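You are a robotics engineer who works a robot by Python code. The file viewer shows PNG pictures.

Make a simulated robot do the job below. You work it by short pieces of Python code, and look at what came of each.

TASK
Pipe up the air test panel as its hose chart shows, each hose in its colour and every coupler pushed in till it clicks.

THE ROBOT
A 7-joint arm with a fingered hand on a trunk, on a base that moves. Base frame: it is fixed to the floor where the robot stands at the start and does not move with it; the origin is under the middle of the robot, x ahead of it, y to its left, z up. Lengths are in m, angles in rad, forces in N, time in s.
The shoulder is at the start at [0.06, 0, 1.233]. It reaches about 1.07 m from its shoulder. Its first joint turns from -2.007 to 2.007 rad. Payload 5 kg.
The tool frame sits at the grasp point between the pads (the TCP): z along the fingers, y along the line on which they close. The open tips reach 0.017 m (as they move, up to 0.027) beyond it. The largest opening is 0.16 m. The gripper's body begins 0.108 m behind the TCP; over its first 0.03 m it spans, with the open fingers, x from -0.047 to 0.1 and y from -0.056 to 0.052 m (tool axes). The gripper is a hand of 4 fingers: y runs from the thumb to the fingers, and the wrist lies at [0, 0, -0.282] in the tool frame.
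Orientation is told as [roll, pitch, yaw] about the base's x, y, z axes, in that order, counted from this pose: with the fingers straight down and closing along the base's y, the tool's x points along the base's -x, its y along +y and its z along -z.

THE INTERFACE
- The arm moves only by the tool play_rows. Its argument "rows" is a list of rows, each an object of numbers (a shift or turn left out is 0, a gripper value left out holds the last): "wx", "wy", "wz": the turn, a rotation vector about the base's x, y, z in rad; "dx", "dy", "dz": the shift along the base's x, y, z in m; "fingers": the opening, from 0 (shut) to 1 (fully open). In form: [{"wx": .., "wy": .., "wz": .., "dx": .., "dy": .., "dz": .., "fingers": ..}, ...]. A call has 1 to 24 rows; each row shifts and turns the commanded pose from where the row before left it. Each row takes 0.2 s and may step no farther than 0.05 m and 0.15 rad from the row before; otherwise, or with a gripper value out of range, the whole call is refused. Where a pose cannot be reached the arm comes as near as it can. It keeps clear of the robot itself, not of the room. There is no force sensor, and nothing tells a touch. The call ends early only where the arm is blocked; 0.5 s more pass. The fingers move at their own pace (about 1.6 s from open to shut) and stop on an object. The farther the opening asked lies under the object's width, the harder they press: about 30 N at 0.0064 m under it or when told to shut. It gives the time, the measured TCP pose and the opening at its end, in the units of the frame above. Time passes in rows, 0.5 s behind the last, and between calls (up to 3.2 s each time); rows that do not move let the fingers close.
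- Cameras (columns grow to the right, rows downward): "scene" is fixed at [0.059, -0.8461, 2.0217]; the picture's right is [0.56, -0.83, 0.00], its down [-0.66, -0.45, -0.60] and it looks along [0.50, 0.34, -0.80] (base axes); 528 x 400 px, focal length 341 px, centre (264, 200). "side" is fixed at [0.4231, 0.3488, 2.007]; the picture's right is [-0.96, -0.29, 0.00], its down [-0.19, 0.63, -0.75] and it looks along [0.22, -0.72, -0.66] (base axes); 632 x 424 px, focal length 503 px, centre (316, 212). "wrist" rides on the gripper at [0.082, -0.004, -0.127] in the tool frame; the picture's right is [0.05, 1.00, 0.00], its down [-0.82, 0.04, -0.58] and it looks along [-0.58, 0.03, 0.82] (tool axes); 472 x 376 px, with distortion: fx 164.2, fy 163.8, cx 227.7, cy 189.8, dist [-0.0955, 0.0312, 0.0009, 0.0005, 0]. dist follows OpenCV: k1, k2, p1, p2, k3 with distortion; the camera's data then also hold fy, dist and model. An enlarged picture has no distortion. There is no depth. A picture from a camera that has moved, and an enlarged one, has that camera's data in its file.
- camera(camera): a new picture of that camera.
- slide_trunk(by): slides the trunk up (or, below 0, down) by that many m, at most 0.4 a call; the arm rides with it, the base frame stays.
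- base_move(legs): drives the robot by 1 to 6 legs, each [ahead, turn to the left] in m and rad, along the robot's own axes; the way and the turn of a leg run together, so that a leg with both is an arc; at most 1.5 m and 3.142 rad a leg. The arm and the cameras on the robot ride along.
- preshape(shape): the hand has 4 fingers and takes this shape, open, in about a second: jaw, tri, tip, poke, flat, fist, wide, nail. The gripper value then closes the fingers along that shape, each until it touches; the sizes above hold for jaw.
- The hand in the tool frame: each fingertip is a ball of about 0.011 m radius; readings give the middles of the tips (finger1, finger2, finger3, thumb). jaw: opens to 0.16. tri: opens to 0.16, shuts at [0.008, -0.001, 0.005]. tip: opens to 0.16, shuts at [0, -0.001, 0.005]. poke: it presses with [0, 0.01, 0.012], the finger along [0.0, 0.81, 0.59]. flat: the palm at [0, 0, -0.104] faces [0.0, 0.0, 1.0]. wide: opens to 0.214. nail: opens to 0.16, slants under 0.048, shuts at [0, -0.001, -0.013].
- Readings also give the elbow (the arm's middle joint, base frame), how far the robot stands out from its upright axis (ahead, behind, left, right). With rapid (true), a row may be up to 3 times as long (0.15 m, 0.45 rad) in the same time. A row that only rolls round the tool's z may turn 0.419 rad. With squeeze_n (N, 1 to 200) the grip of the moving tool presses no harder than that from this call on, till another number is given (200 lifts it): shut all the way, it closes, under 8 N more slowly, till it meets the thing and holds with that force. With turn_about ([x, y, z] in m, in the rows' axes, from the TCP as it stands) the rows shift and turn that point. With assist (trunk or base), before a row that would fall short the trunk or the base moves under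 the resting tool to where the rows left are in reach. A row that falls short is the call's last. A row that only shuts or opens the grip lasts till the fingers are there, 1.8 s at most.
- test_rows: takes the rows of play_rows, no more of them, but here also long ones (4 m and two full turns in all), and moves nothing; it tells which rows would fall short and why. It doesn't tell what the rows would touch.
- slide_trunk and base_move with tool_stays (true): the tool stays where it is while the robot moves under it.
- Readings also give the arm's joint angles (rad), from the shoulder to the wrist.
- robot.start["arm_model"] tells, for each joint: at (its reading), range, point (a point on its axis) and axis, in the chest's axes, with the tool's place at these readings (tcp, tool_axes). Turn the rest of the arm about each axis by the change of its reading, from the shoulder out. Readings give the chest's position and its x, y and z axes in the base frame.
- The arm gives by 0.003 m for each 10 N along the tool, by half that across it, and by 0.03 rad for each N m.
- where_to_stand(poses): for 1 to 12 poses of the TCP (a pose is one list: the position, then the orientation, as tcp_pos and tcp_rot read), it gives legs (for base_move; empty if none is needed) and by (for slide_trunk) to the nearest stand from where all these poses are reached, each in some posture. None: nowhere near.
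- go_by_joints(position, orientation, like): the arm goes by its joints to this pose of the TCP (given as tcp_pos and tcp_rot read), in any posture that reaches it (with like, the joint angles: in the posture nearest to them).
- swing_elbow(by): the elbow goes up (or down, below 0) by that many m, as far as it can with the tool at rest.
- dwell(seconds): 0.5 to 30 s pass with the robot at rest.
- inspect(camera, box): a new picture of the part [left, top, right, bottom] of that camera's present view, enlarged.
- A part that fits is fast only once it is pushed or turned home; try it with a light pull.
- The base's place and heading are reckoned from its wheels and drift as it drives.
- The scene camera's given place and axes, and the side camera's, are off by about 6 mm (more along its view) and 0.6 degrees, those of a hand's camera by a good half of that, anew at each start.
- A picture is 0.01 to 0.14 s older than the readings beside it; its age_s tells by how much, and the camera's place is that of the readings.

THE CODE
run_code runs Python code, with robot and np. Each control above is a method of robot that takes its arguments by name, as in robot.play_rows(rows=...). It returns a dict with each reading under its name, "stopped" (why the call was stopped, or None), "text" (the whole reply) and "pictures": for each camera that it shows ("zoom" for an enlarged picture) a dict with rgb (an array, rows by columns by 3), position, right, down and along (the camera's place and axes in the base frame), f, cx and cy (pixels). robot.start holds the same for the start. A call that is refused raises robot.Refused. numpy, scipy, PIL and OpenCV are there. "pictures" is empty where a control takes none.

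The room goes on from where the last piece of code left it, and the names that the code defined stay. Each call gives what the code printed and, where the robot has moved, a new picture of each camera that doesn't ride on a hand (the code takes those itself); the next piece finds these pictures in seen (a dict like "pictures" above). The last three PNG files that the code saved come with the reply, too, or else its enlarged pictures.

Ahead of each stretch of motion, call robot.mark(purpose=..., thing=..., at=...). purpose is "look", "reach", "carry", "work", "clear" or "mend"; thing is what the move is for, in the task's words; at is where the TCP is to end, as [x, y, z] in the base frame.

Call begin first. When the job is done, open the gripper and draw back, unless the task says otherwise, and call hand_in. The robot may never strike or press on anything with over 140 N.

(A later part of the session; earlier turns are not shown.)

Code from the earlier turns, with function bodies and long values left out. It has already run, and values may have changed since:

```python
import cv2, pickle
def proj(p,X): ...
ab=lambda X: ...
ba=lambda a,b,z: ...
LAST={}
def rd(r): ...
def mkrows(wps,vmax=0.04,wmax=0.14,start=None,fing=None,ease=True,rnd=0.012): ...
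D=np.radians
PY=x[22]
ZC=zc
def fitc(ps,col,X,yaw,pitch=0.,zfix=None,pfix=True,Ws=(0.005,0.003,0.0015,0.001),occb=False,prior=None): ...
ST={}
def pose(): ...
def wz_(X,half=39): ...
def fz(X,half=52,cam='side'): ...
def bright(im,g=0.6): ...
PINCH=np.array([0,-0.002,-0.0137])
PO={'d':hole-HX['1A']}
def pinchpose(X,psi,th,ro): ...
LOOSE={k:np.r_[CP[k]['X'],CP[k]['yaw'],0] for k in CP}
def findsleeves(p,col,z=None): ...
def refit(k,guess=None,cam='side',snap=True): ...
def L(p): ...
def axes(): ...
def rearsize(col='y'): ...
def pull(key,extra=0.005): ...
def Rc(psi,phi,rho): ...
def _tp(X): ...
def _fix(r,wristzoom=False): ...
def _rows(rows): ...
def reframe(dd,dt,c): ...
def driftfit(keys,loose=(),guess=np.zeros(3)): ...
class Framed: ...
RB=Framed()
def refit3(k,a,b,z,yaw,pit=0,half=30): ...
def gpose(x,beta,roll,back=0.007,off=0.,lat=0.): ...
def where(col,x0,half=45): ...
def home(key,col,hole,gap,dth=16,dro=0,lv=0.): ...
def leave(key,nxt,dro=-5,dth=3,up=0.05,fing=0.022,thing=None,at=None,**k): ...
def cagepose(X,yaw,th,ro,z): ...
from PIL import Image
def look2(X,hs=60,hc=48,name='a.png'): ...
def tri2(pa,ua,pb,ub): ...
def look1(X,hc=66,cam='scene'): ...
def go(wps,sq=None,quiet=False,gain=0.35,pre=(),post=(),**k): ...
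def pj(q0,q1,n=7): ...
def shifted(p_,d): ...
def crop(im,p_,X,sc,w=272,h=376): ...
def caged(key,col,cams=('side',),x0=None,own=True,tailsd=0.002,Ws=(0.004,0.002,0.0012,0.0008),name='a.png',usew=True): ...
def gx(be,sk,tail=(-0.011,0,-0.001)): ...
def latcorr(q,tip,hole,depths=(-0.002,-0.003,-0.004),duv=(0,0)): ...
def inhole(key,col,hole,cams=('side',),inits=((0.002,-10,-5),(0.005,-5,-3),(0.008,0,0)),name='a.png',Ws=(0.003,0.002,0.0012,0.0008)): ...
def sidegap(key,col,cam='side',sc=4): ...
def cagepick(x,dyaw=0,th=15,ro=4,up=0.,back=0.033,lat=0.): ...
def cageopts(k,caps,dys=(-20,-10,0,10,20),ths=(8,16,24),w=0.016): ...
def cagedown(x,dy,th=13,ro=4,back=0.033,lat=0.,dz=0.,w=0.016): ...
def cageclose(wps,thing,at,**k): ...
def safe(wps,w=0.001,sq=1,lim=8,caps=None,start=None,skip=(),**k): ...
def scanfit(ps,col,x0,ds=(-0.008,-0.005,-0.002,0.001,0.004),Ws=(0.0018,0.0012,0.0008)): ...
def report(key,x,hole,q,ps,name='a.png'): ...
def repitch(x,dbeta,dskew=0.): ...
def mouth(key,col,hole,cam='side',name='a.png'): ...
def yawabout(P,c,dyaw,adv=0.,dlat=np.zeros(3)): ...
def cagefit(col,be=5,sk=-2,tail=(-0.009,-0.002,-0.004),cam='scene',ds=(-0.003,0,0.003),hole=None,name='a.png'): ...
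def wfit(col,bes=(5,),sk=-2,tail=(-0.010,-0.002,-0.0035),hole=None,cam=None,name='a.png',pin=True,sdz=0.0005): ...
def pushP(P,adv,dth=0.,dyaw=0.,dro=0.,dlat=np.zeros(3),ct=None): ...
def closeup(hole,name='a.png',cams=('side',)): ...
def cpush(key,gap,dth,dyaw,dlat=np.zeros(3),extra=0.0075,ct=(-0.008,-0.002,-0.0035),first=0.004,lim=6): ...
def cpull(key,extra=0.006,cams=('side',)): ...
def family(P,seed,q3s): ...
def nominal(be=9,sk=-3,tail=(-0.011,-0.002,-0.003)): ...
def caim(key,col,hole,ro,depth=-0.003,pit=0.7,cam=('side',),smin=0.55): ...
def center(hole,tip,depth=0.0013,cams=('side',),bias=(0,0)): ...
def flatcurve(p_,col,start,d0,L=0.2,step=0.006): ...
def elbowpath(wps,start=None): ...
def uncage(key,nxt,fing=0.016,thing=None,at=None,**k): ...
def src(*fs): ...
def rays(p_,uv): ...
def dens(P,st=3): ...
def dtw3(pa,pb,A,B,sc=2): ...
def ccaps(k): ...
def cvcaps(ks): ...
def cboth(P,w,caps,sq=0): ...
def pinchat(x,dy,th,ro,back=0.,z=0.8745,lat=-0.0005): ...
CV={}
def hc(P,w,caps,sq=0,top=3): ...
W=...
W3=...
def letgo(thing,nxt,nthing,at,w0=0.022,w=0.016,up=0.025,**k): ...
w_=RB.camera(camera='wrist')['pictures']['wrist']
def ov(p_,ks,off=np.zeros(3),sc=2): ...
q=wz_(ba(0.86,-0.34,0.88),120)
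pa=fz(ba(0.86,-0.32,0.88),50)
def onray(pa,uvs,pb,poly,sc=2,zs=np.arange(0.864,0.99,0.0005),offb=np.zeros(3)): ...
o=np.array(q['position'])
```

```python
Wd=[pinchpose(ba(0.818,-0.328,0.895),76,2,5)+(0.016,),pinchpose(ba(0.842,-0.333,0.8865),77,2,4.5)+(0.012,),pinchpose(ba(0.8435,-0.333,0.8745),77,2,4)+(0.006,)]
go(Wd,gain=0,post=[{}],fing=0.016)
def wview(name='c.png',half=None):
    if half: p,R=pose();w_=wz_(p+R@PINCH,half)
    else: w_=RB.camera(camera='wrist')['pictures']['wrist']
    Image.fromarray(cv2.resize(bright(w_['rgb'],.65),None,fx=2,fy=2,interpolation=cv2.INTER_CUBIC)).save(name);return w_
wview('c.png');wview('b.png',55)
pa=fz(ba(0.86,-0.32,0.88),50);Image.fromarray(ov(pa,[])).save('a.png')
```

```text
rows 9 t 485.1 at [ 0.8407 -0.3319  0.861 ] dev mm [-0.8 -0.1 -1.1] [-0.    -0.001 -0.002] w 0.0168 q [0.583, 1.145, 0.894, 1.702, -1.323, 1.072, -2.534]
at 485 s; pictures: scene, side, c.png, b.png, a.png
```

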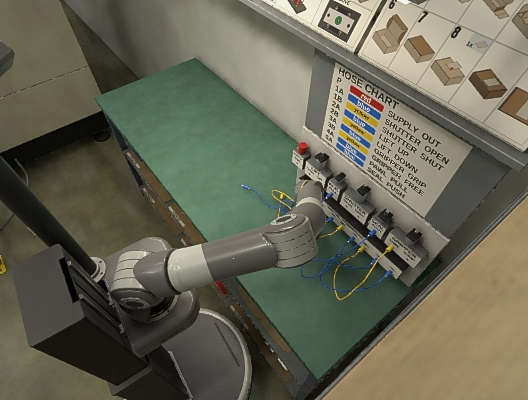

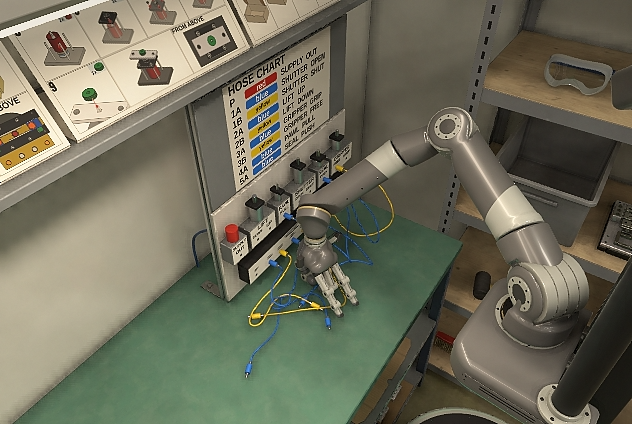

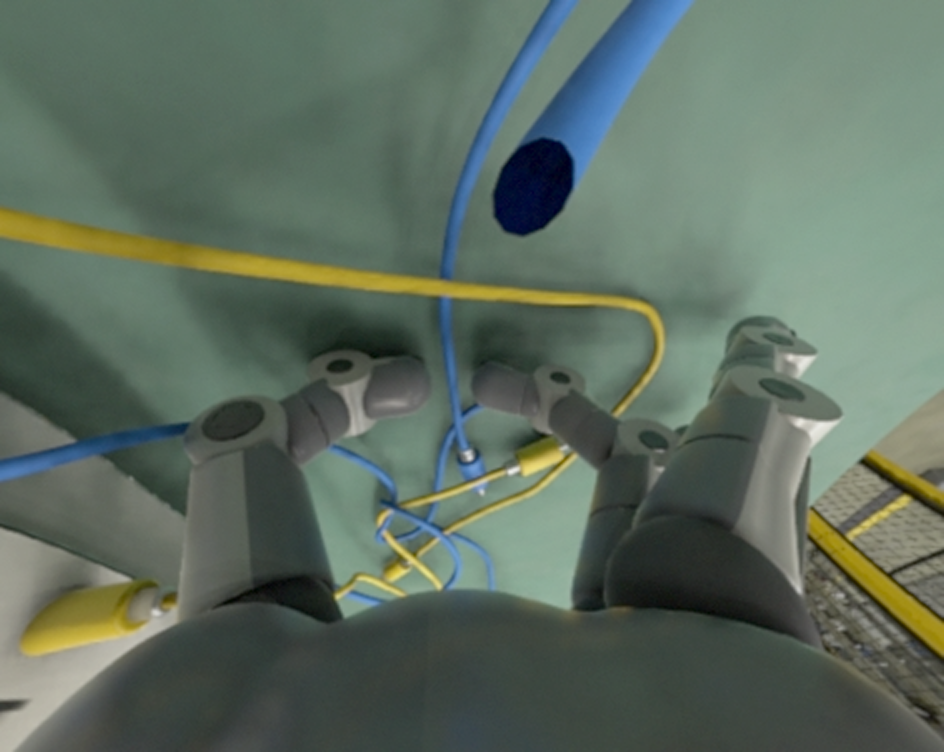

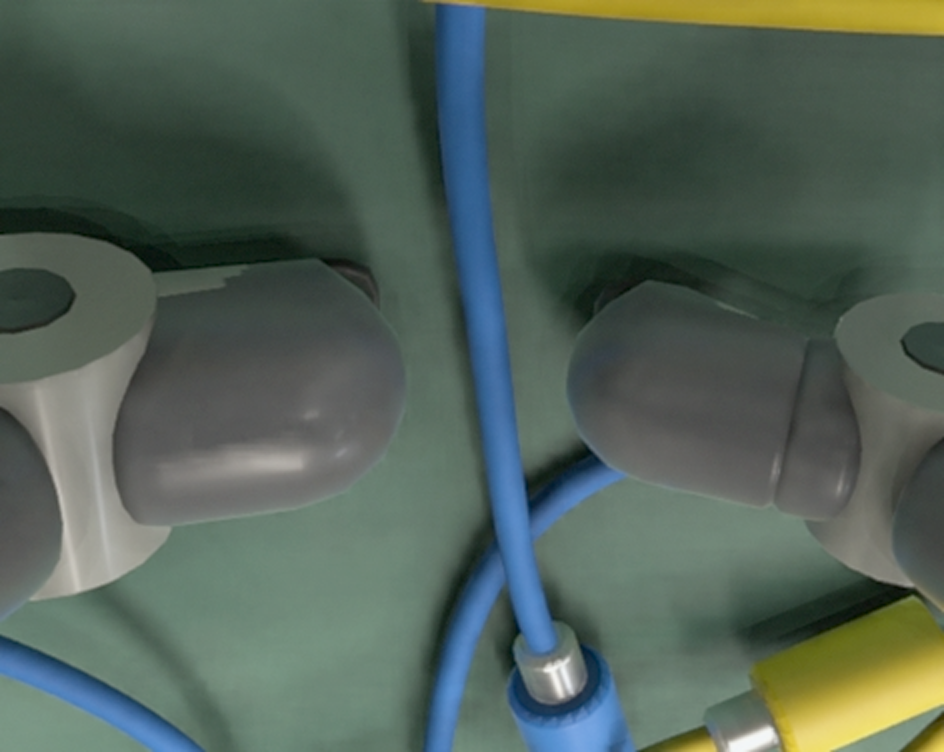

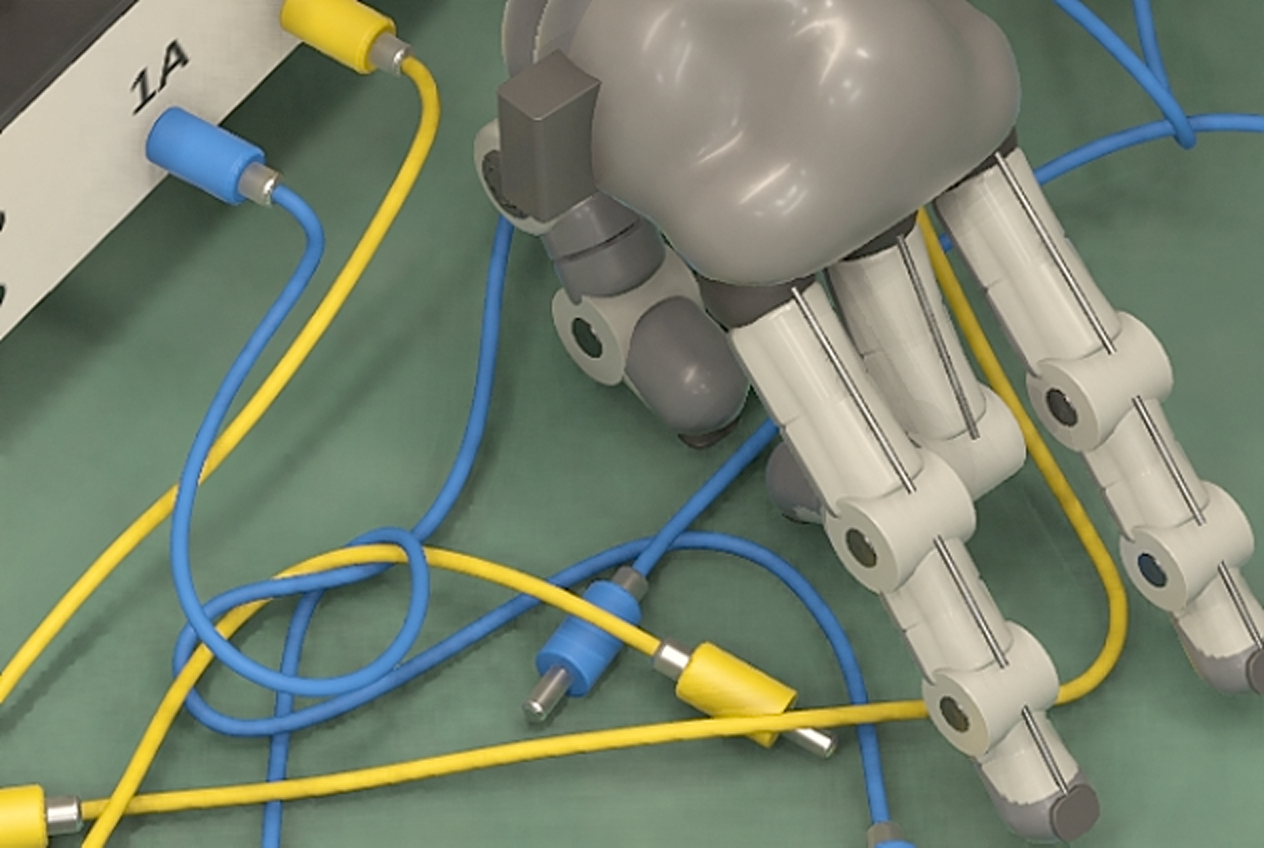

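```python
RB.mark(purpose='reach',thing='blue 3A hose behind its loose coupler',at=L(pinchpose(ba(0.842,-0.297,0.885),82,8,5)[0]))
rd(RB.play_rows(rows=[dict(fingers=0.0032/0.16)],squeeze_n=8));print(LAST['width'],LAST['fingertips'])
q=wview('b.png',24)
p,R=pose();pa=fz(p+R@PINCH,22);Image.fromarray(ov(pa,[])).save('a.png')
```

```text
0.0014 [[0.0299, 0.1097, -0.0041], [-0.0004, 0.0082, -0.0135], [-0.0298, 0.1088, -0.0039], [0.0007, -0.0146, -0.0135]]
at 487 s; pictures: scene, side, b.png, a.png
```

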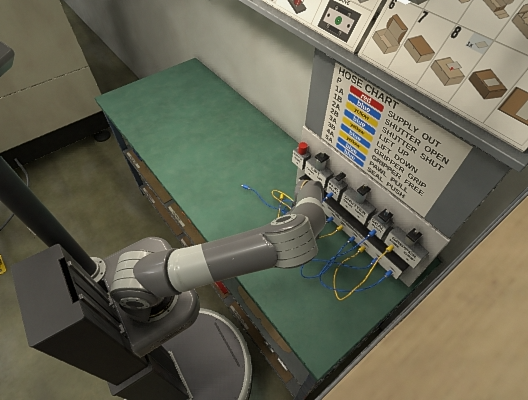

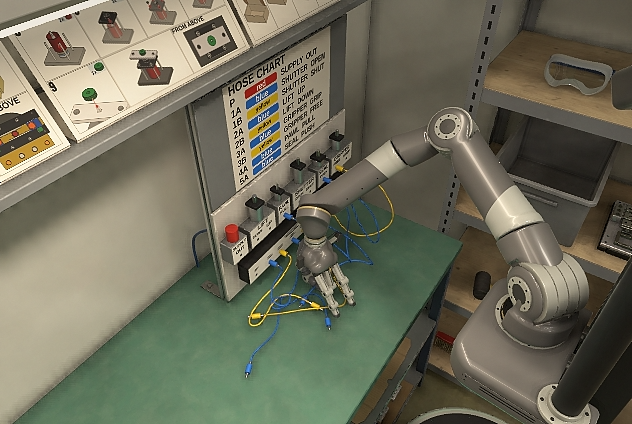

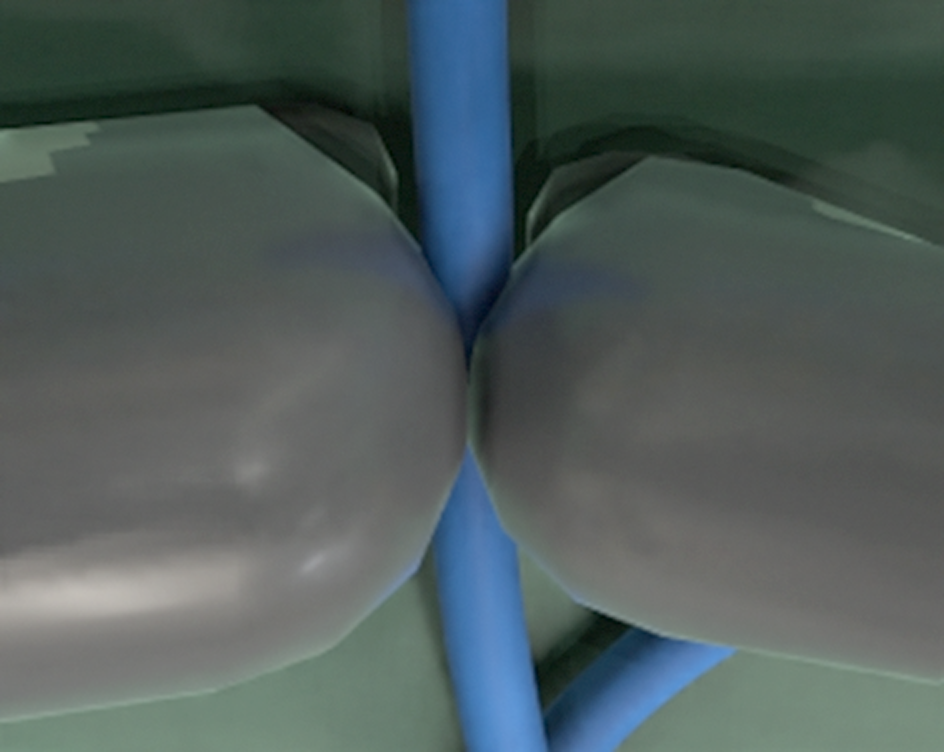

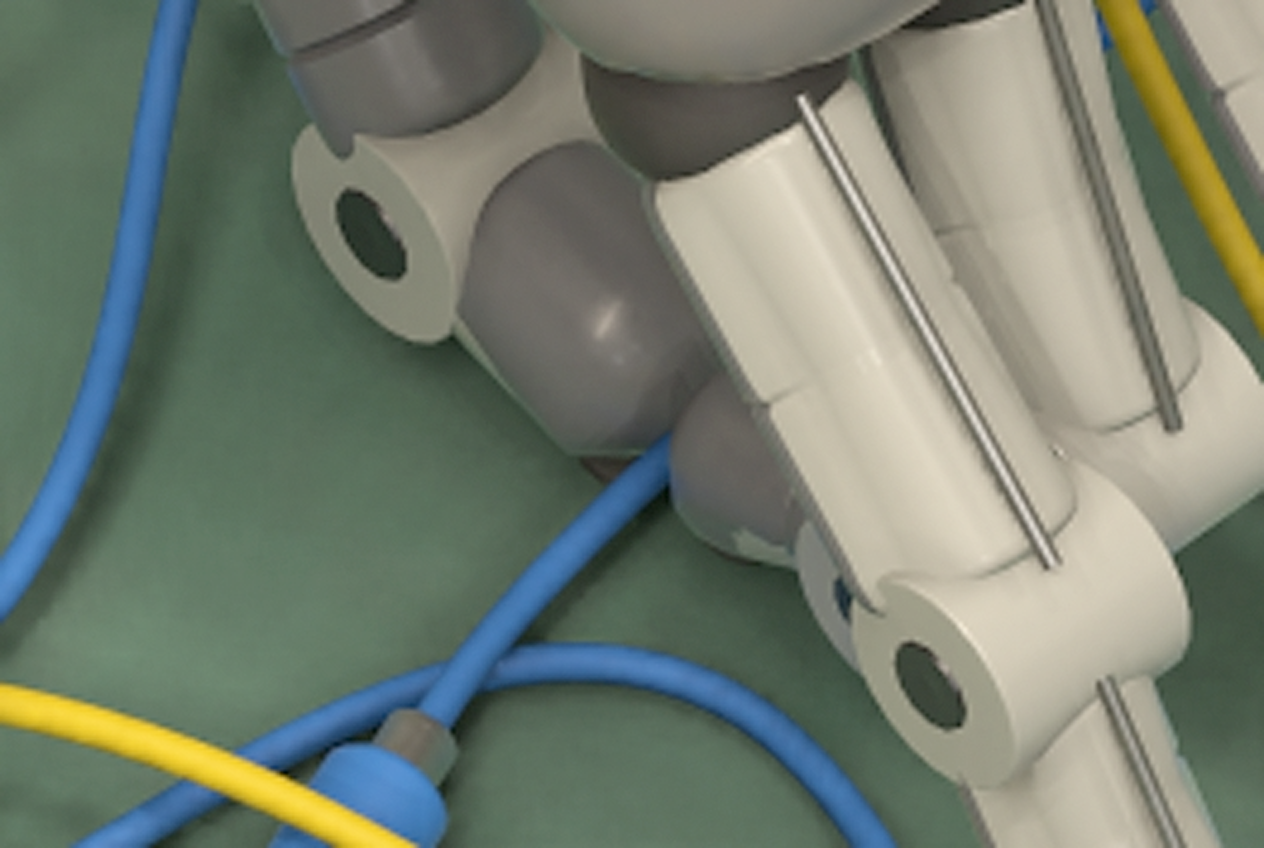

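```python
Wc=[pinchpose(ba(0.842,-0.340,0.888),77,2,5)+(0.007,),pinchpose(ba(0.825,-0.357,0.912),77,4,5)+(0.012,),pinchpose(ba(0.77,-0.365,0.945),76,8,5)+(0.02,),pinchpose(ba(0.68,-0.40,0.935),72,10,5)+(0.025,)]
We=[pinchpose(ba(0.655,-0.43,0.89),70,10,4),pinchpose(ba(0.65,-0.445,0.876),70,10,4)]
print(safe(Wc+We,vmax=0.03,skip=('thumb','finger','rear','front')));elbowpath(Wc+We)
cageclose(Wc,'loose end of the blue 3A hose, out of the pile',We[-1][0],vmax=0.03,post=[{}])
look2(ba(0.78,-0.35,0.89),80,60);wview('c.png')
```

```text
clear 37 [(28.6, 1, 'thumb', '1B'), (32.0, 3, 'thumb', '2A'), (40.7, 0, 'palm', '1B'), (43.7, 4, 'palm', 'PULL')]
track [ 1.16  0.97  0.9   2.25 -1.32  0.71 -2.47] (np.float64(0.0), np.float64(0.31), np.float64(0.09))
17 rows: every row is in reach
True
elbow b min -0.636 end [ 0.42 -0.64  1.43]
rows 15 t 490.8 at [ 0.6779 -0.3972  0.922 ] dev mm [ 0.8 -2.   1.1] [0.002 0.002 0.002] w 0.0001 q [1.141, 0.929, 1.079, 2.224, -1.222, 0.88, -2.525]
[[0.0297, 0.0943, 0.0036], [-0.0004, 0.0058, -0.0134], [-0.0304, 0.0954, 0.0051], [0.0003, -0.0101, -0.0139]]
at 492 s; pictures: scene, side, a.png, b.png, c.png
```

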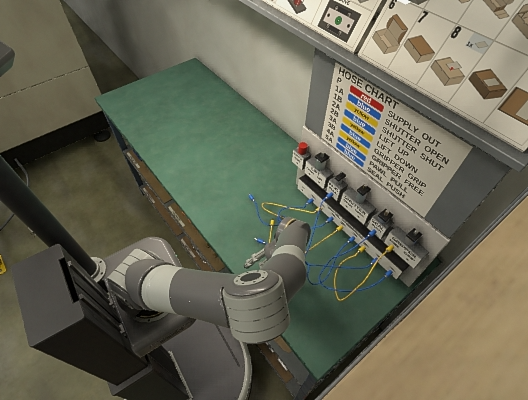

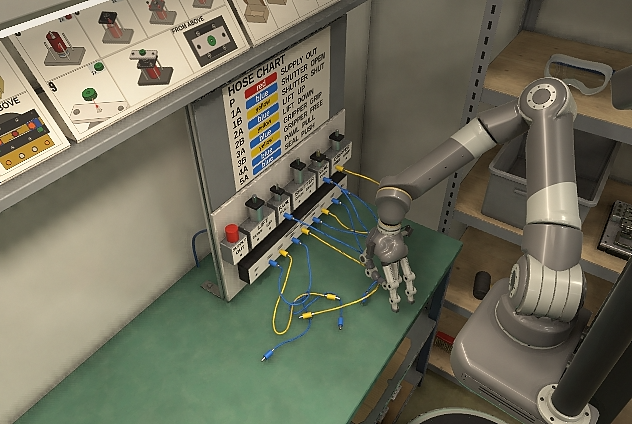

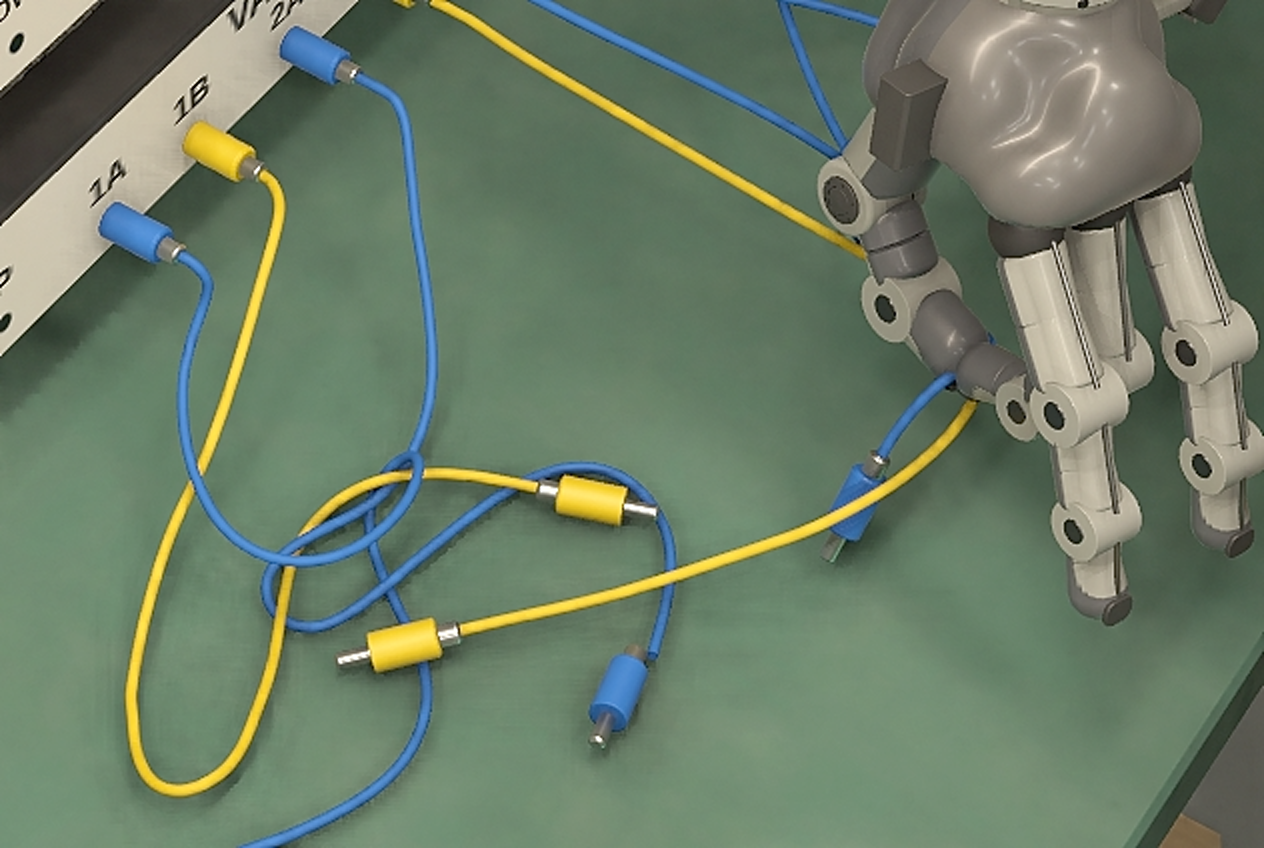

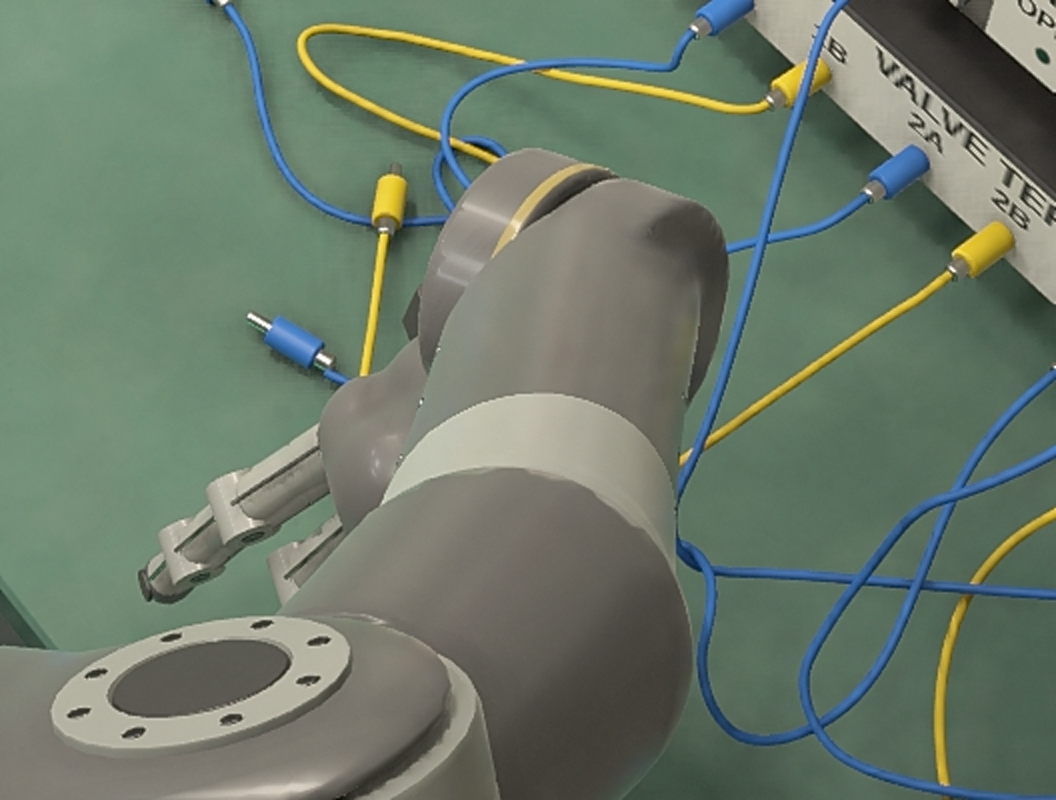

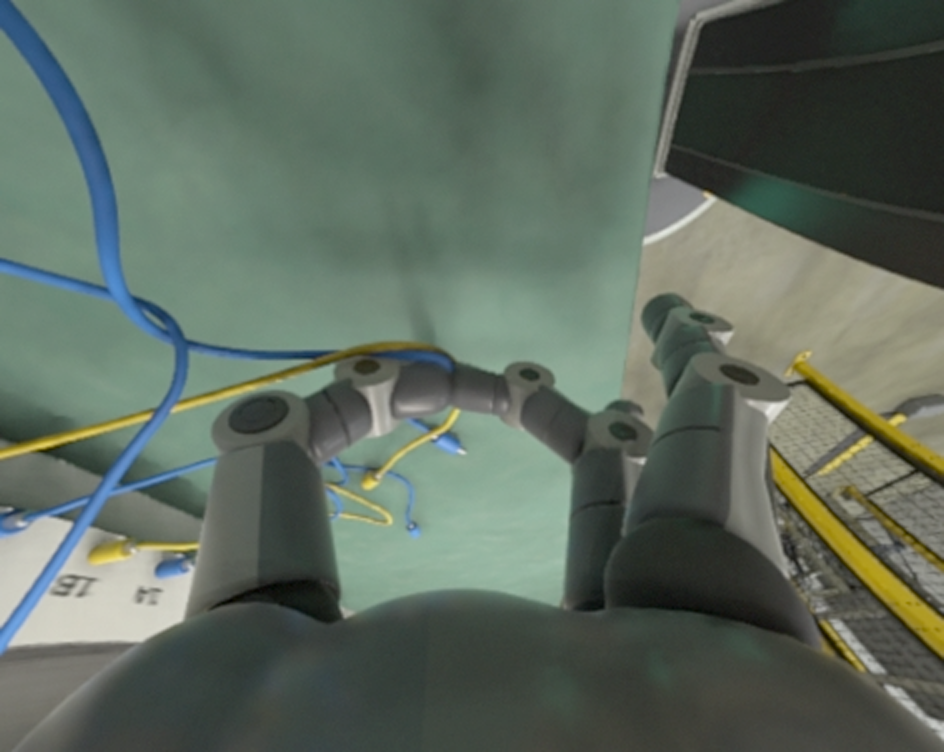

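```python
Wc=[pinchpose(ba(0.665,-0.385,0.975),82,10,5)+(0.018,),pinchpose(ba(0.63,-0.32,0.96),98,10,5)+(0.02,)]
RB.mark(purpose='carry',thing='loose end of the blue 3A hose, into the open',at=L(pinchpose(ba(0.625,-0.32,0.876),98,10,4)[0]))
if safe(Wc,vmax=0.03,skip=('thumb','finger','rear','front')): go(Wc,gain=0.2,vmax=0.03,post=[{}])
look2(ba(0.74,-0.35,0.89),80,60);wview('c.png')
```

```text
clear 16 [(158.8, 0, 'palm', 'bench'), (167.8, 0, 'cam', 'bench'), (185.4, 0, 'thumb', '2B'), (191.6, 2, 'thumb', '2A')]
track [ 1.07  0.9   1.21  2.36 -1.26  0.97 -2.73] (np.float64(0.0), np.float64(0.21), np.float64(0.09))
8 rows: every row is in reach
rows 9 t 493.8 at [ 0.6265 -0.3183  0.9468] dev mm [ 0.1 -1.3  0.3] [ 0.004  0.001 -0.002] w 0.0001 q [1.066, 0.885, 1.208, 2.365, -1.239, 0.953, -2.733]
at 495 s; pictures: scene, side, a.png, b.png, c.png
```

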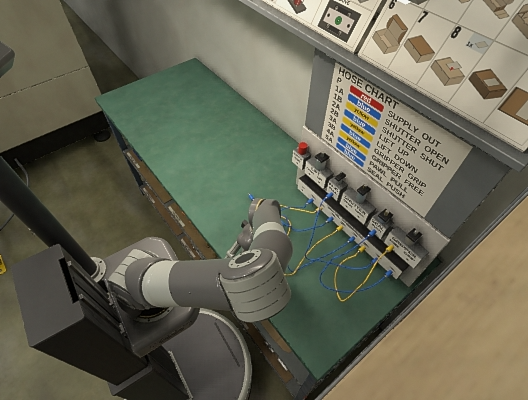

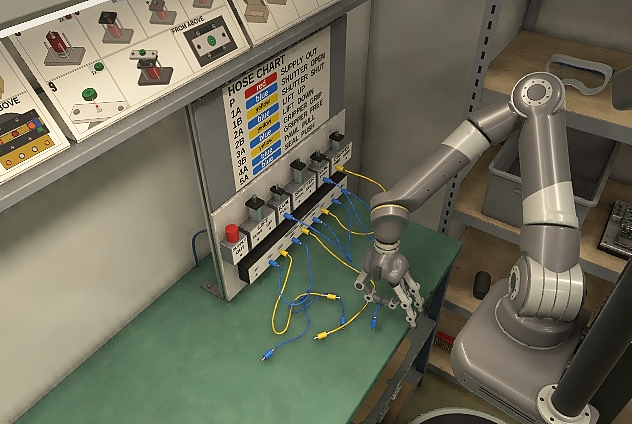

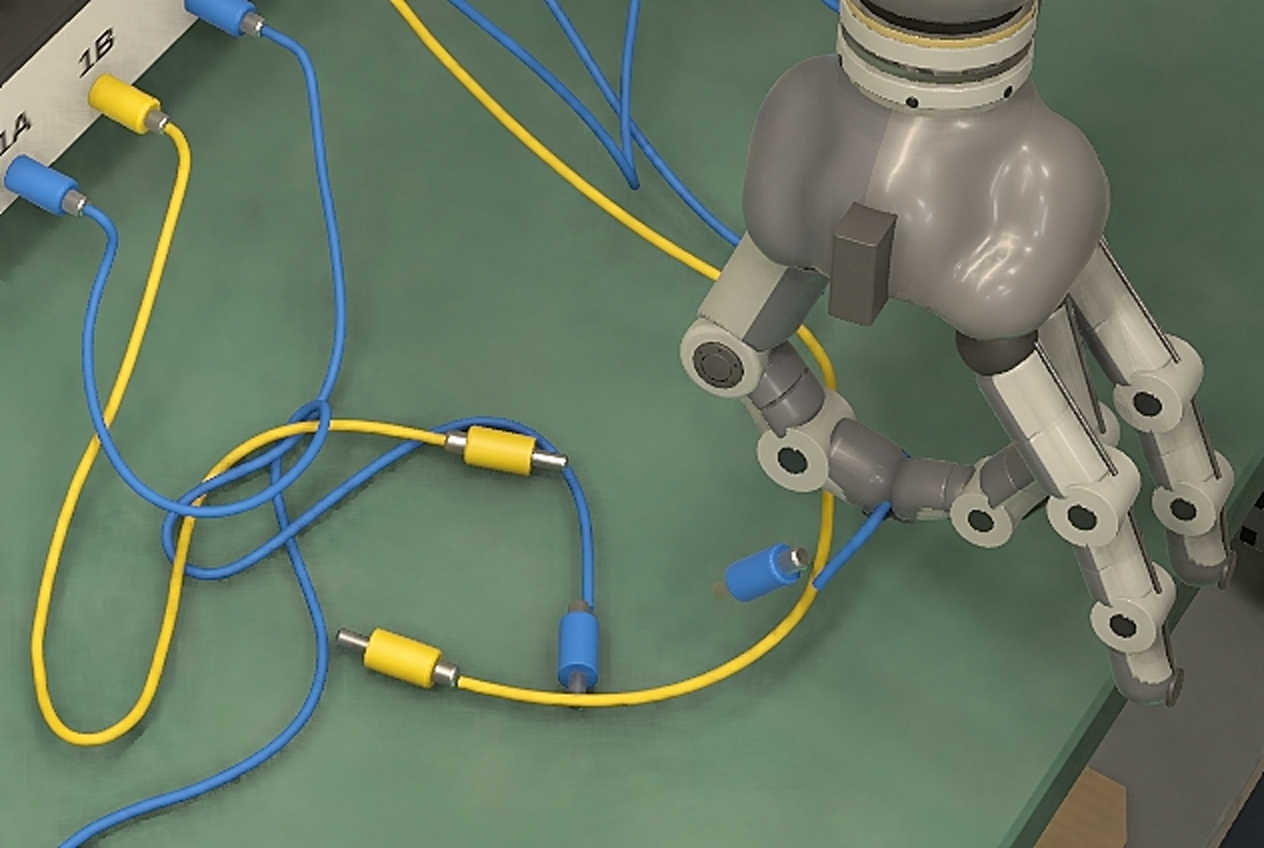

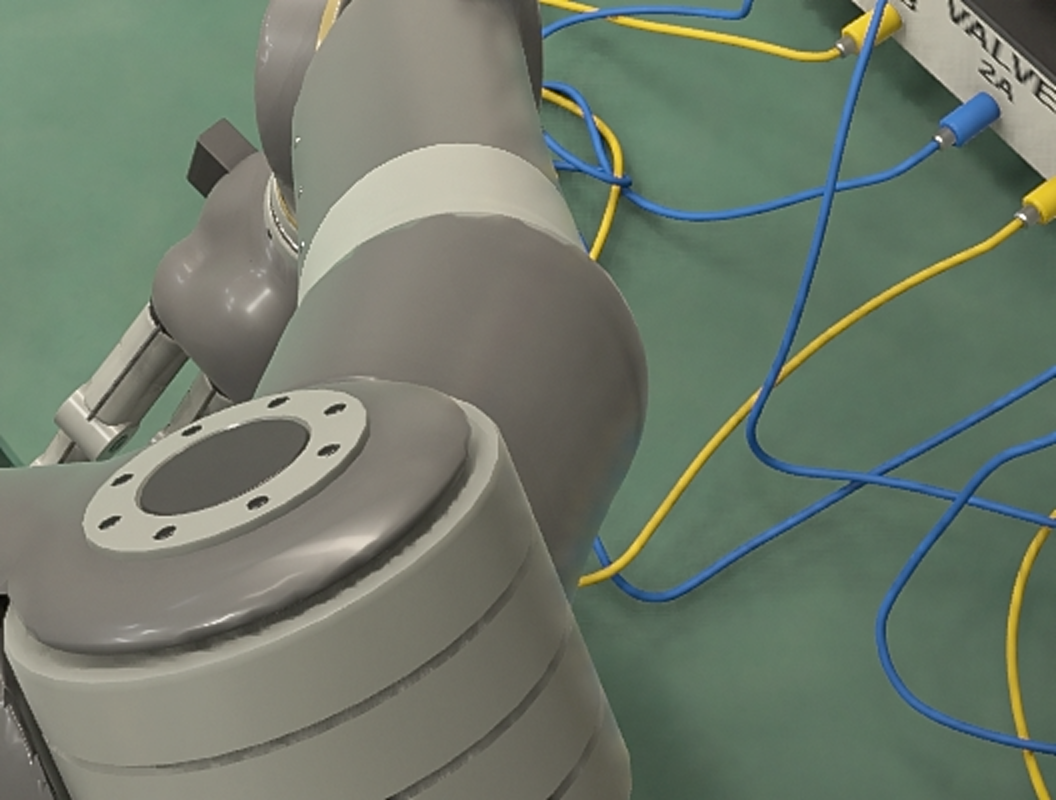

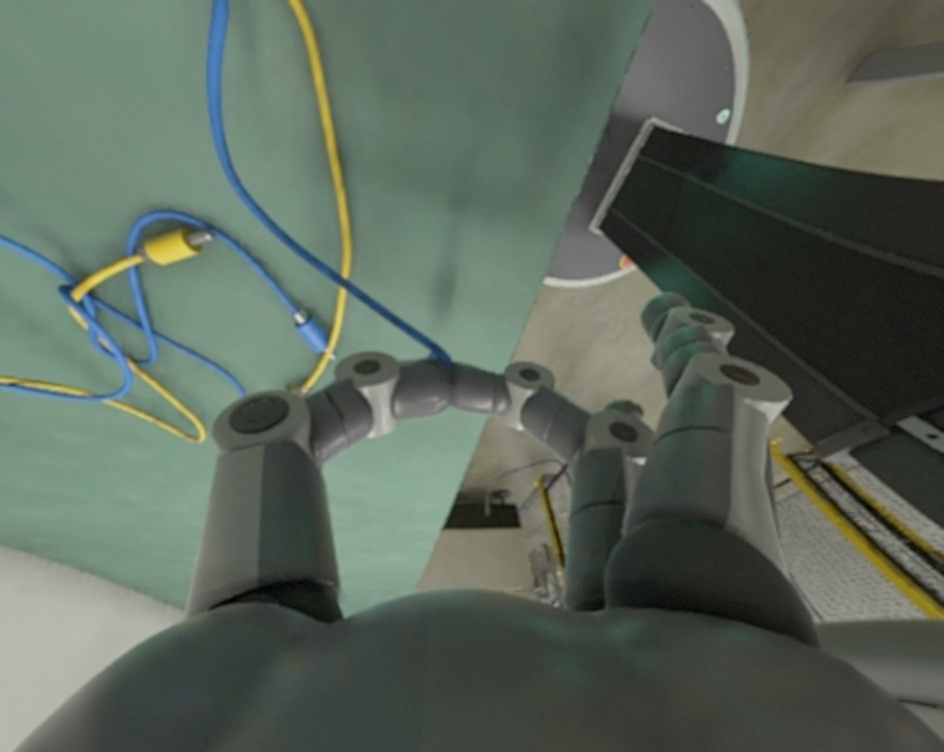

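```python
look2(ba(0.70,-0.30,0.90),60,60)
w_=wview('c.png')
for k in('Y3b','B2b'): refit(k)
refit('Y1a',(0.80,-0.17,22));refit('B1a',(0.83,-0.02,80))
```

```text
Y3b not found
B2b not found
Y1a not found
B1a not found
at 496 s; pictures: a.png, b.png, c.png
```

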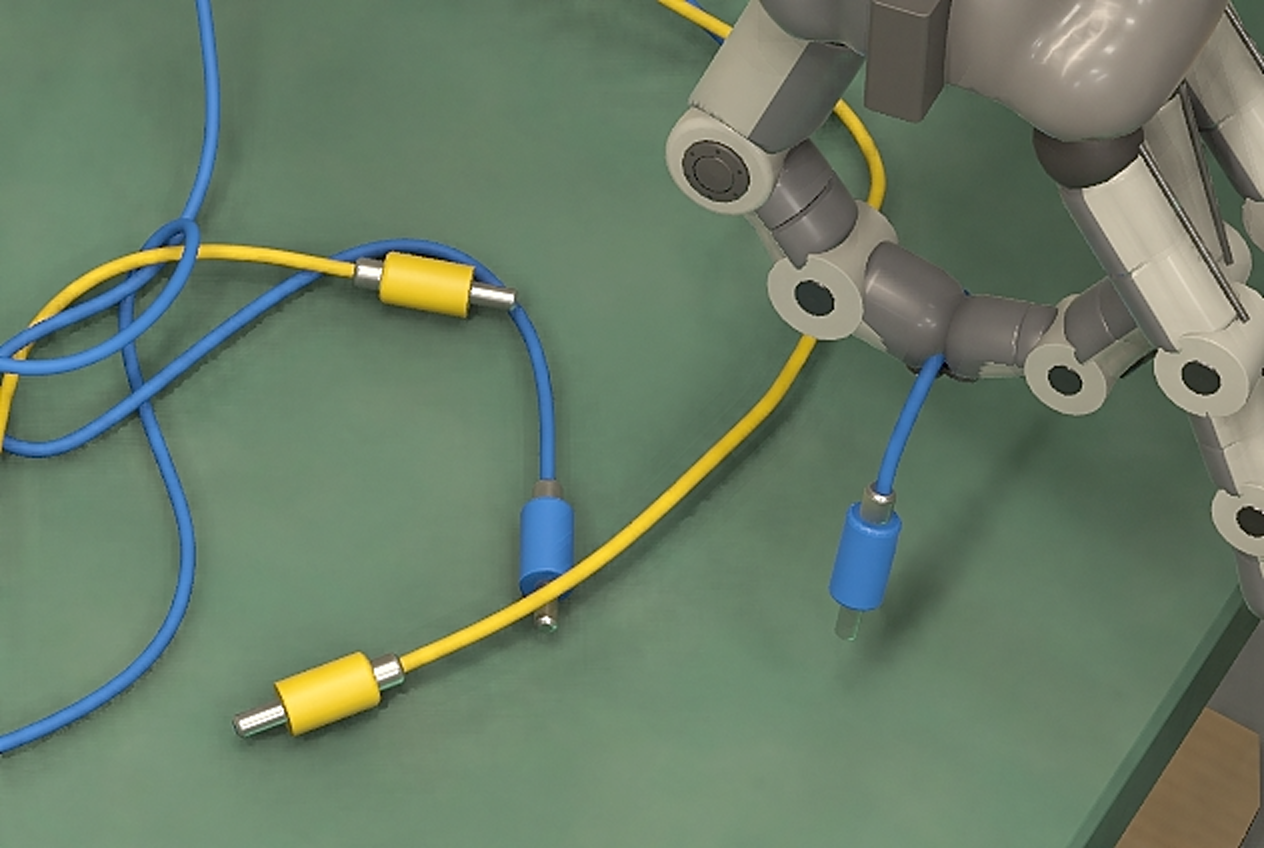

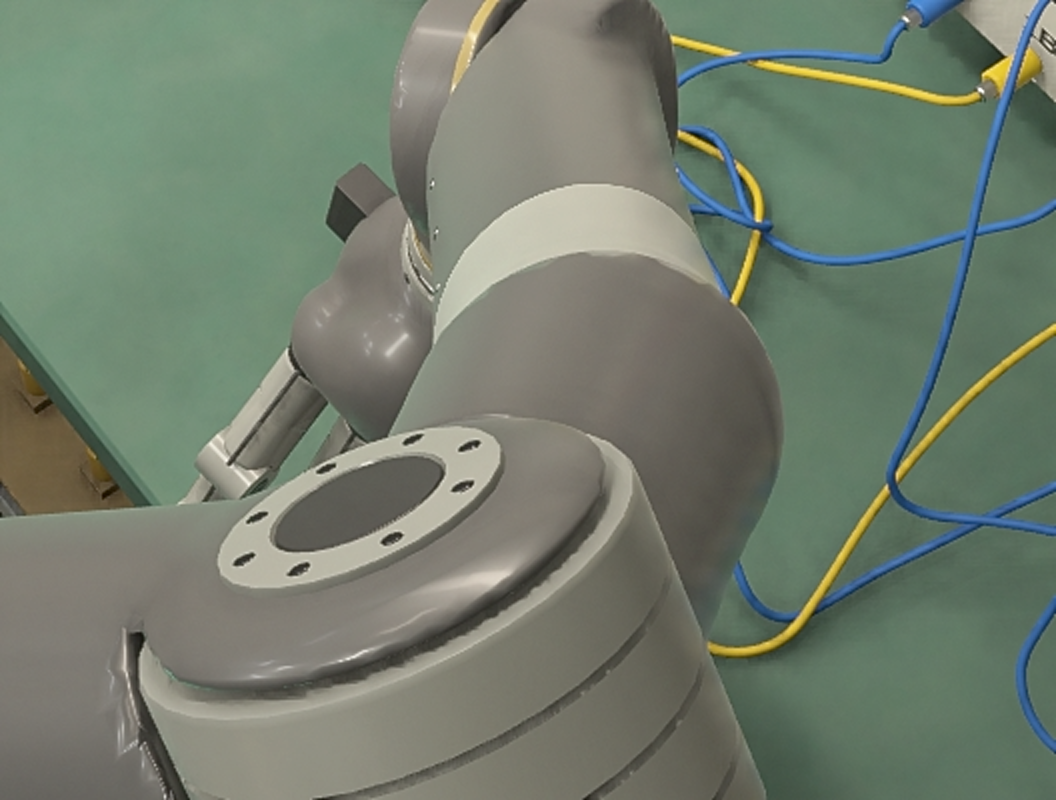

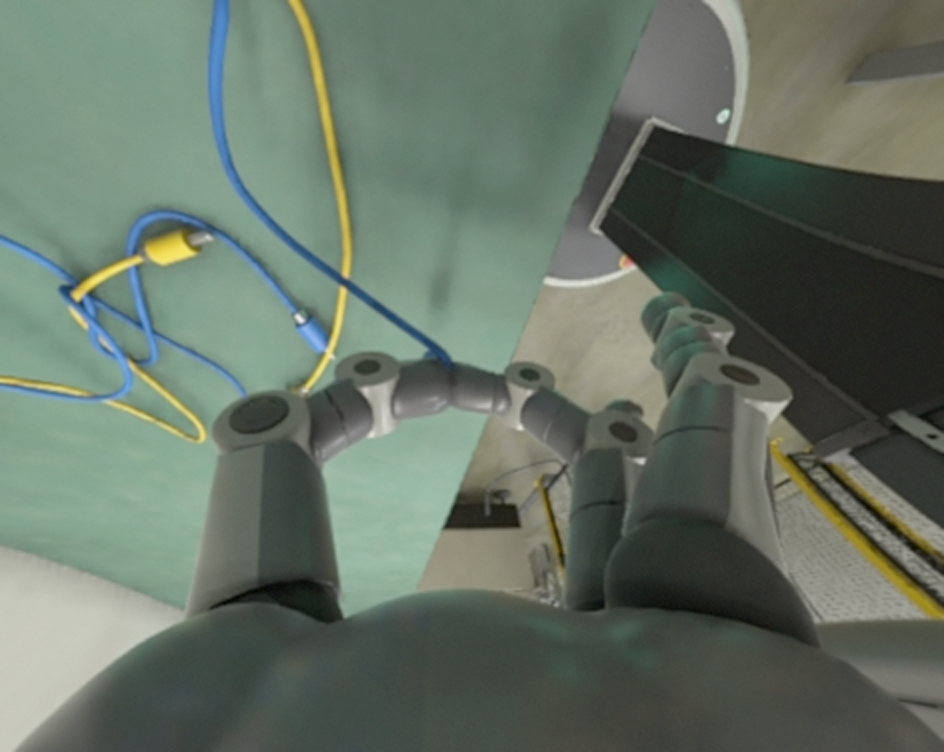

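```python
pa=fz(ba(0.78,-0.2,0.87),95)
for col in 'yb': print(col,[(np.round(ab(c)[:2],3),round(np.degrees(y_-PY))) for c,y_ in findsleeves(pa,col)])
Image.fromarray(ov(pa,[])).save('a.png')
print({k:np.round(ab(v[:3]),3) for k,v in LOOSE.items() if k in('Y3b','B2b','Y1a','B1a')})
import traceback
try: print(fitc([pa],'y',ba(0.79,-0.30,ZC),PY+D(200),zfix=ZC))
except Exception: traceback.print_exc()
```

```text
y [(array([ 0.785, -0.324]), 191), (array([ 0.735, -0.202]), 69)]
b [(array([ 0.996, -0.33 ]), -147), (array([ 0.851, -0.303]), 116), (array([ 0.827, -0.249]), 131), (array([ 0.714, -0.272]), 117), (array([ 0.642, -0.311]), 111), (array([ 0.817, -0.077]), 90)]
{'Y1a': array([ 0.921, -0.151,  0.871]), 'B1a': array([ 0.895, -0.126,  0.871]), 'Y3b': array([ 0.8  , -0.266,  0.871]), 'B2b': array([ 0.744, -0.246,  0.871])}
Traceback (most recent call last):
  File "code313", line 7, in <module>
    try: print(fitc([pa],'y',ba(0.79,-0.30,ZC),PY+D(200),zfix=ZC))
               ~~~~^^^^^^^^^^^^^^^^^^^^^^^^^^^^^^^^^^^^^^^^^^^^^^
  File "code28", line 18, in fitc
    e=np.concatenate([eres(p,x[:3],dirv(x[3],x[4]),E,Nn) for p,E,Nn in ob if len(E)])
ValueError: need at least one array to concatenate
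at 496 s; pictures: a.png
```

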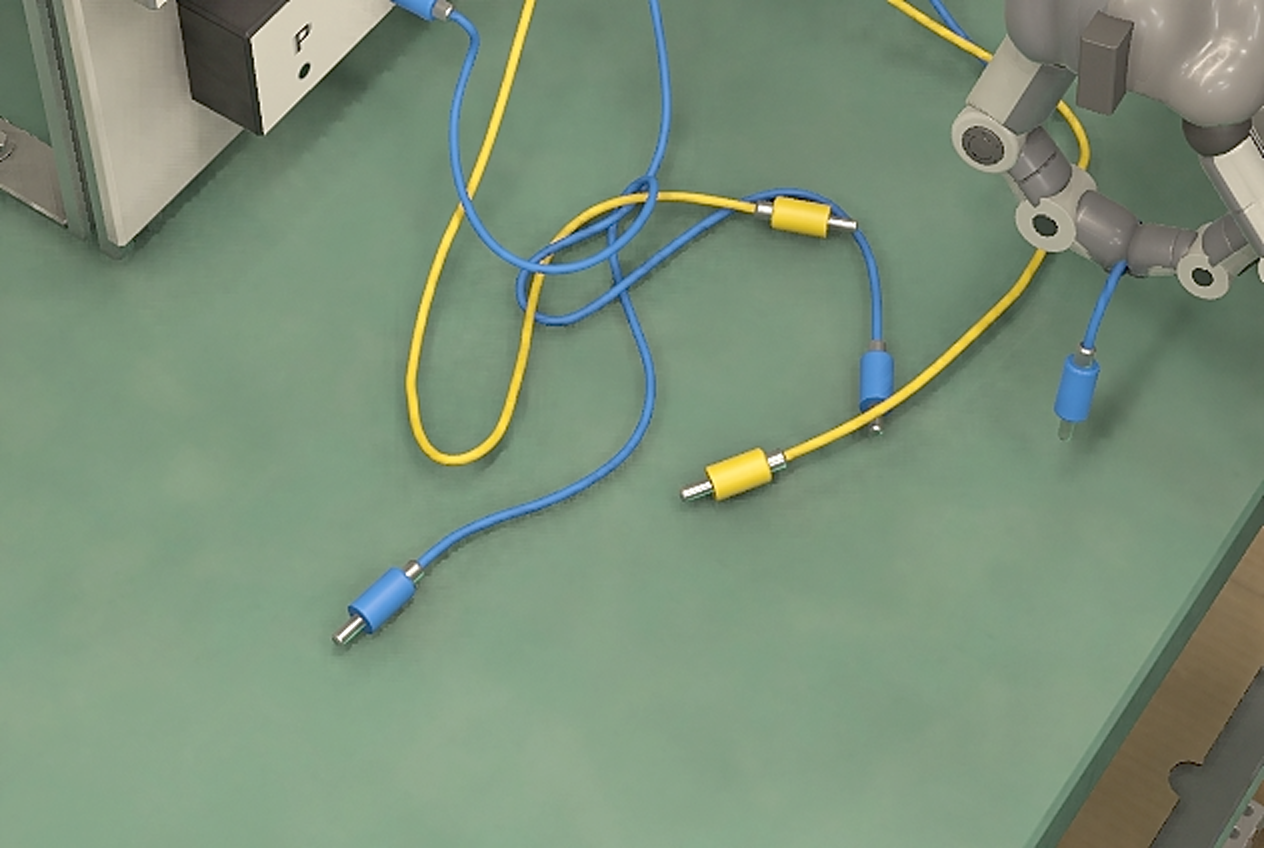

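```python
refit('Y3b',(0.785,-0.324,191));refit('Y1a',(0.735,-0.202,69));refit('B2b',(0.714,-0.272,125));refit('B1a',(0.817,-0.077,90))
We=[pinchpose(ba(0.612,-0.322,0.942),96,10,5)+(0.012,),pinchpose(ba(0.606,-0.355,0.903),93,10,4)+(0.014,),pinchpose(ba(0.604,-0.382,0.8775),90,10,4)+(0.009,)]
elbowpath(We)
if safe(We,vmax=0.03,skip=('thumb','finger','rear','front')): go(We,gain=0.2,vmax=0.03,post=[{}])
wview('c.png');look2(ba(0.65,-0.33,0.88),55,60)
```

```text
Y3b side [ 0.785  -0.3248] 200.4 81 0.42
Y1a side [ 0.7345 -0.2006] 58.5 81 0.53
B2b side [ 0.712  -0.2691] 122.6 69 0.4
B1a side [ 0.8171 -0.0752] 77.7 81 0.7
elbow b min -0.618 end [ 0.45 -0.62  1.44]
clear 15 [(95.2, 14, 'palm', 'bench'), (103.7, 14, 'cam', 'bench'), (142.4, 14, 'wrist', 'bench')]
track [ 1.08  0.95  0.91  2.39 -1.42  0.71 -2.56] (np.float64(0.0), np.float64(0.15), np.float64(0.08))
12 rows: every row is in reach
rows 13 t 499.0 at [ 0.6012 -0.3796  0.8641] dev mm [ 0.9 -0.1 -0.2] [-0.001 -0.004  0.001] w 0.0001 q [1.105, 0.967, 0.935, 2.4, -1.468, 0.733, -2.539]
at 499 s; pictures: scene, side, c.png, a.png, b.png
```

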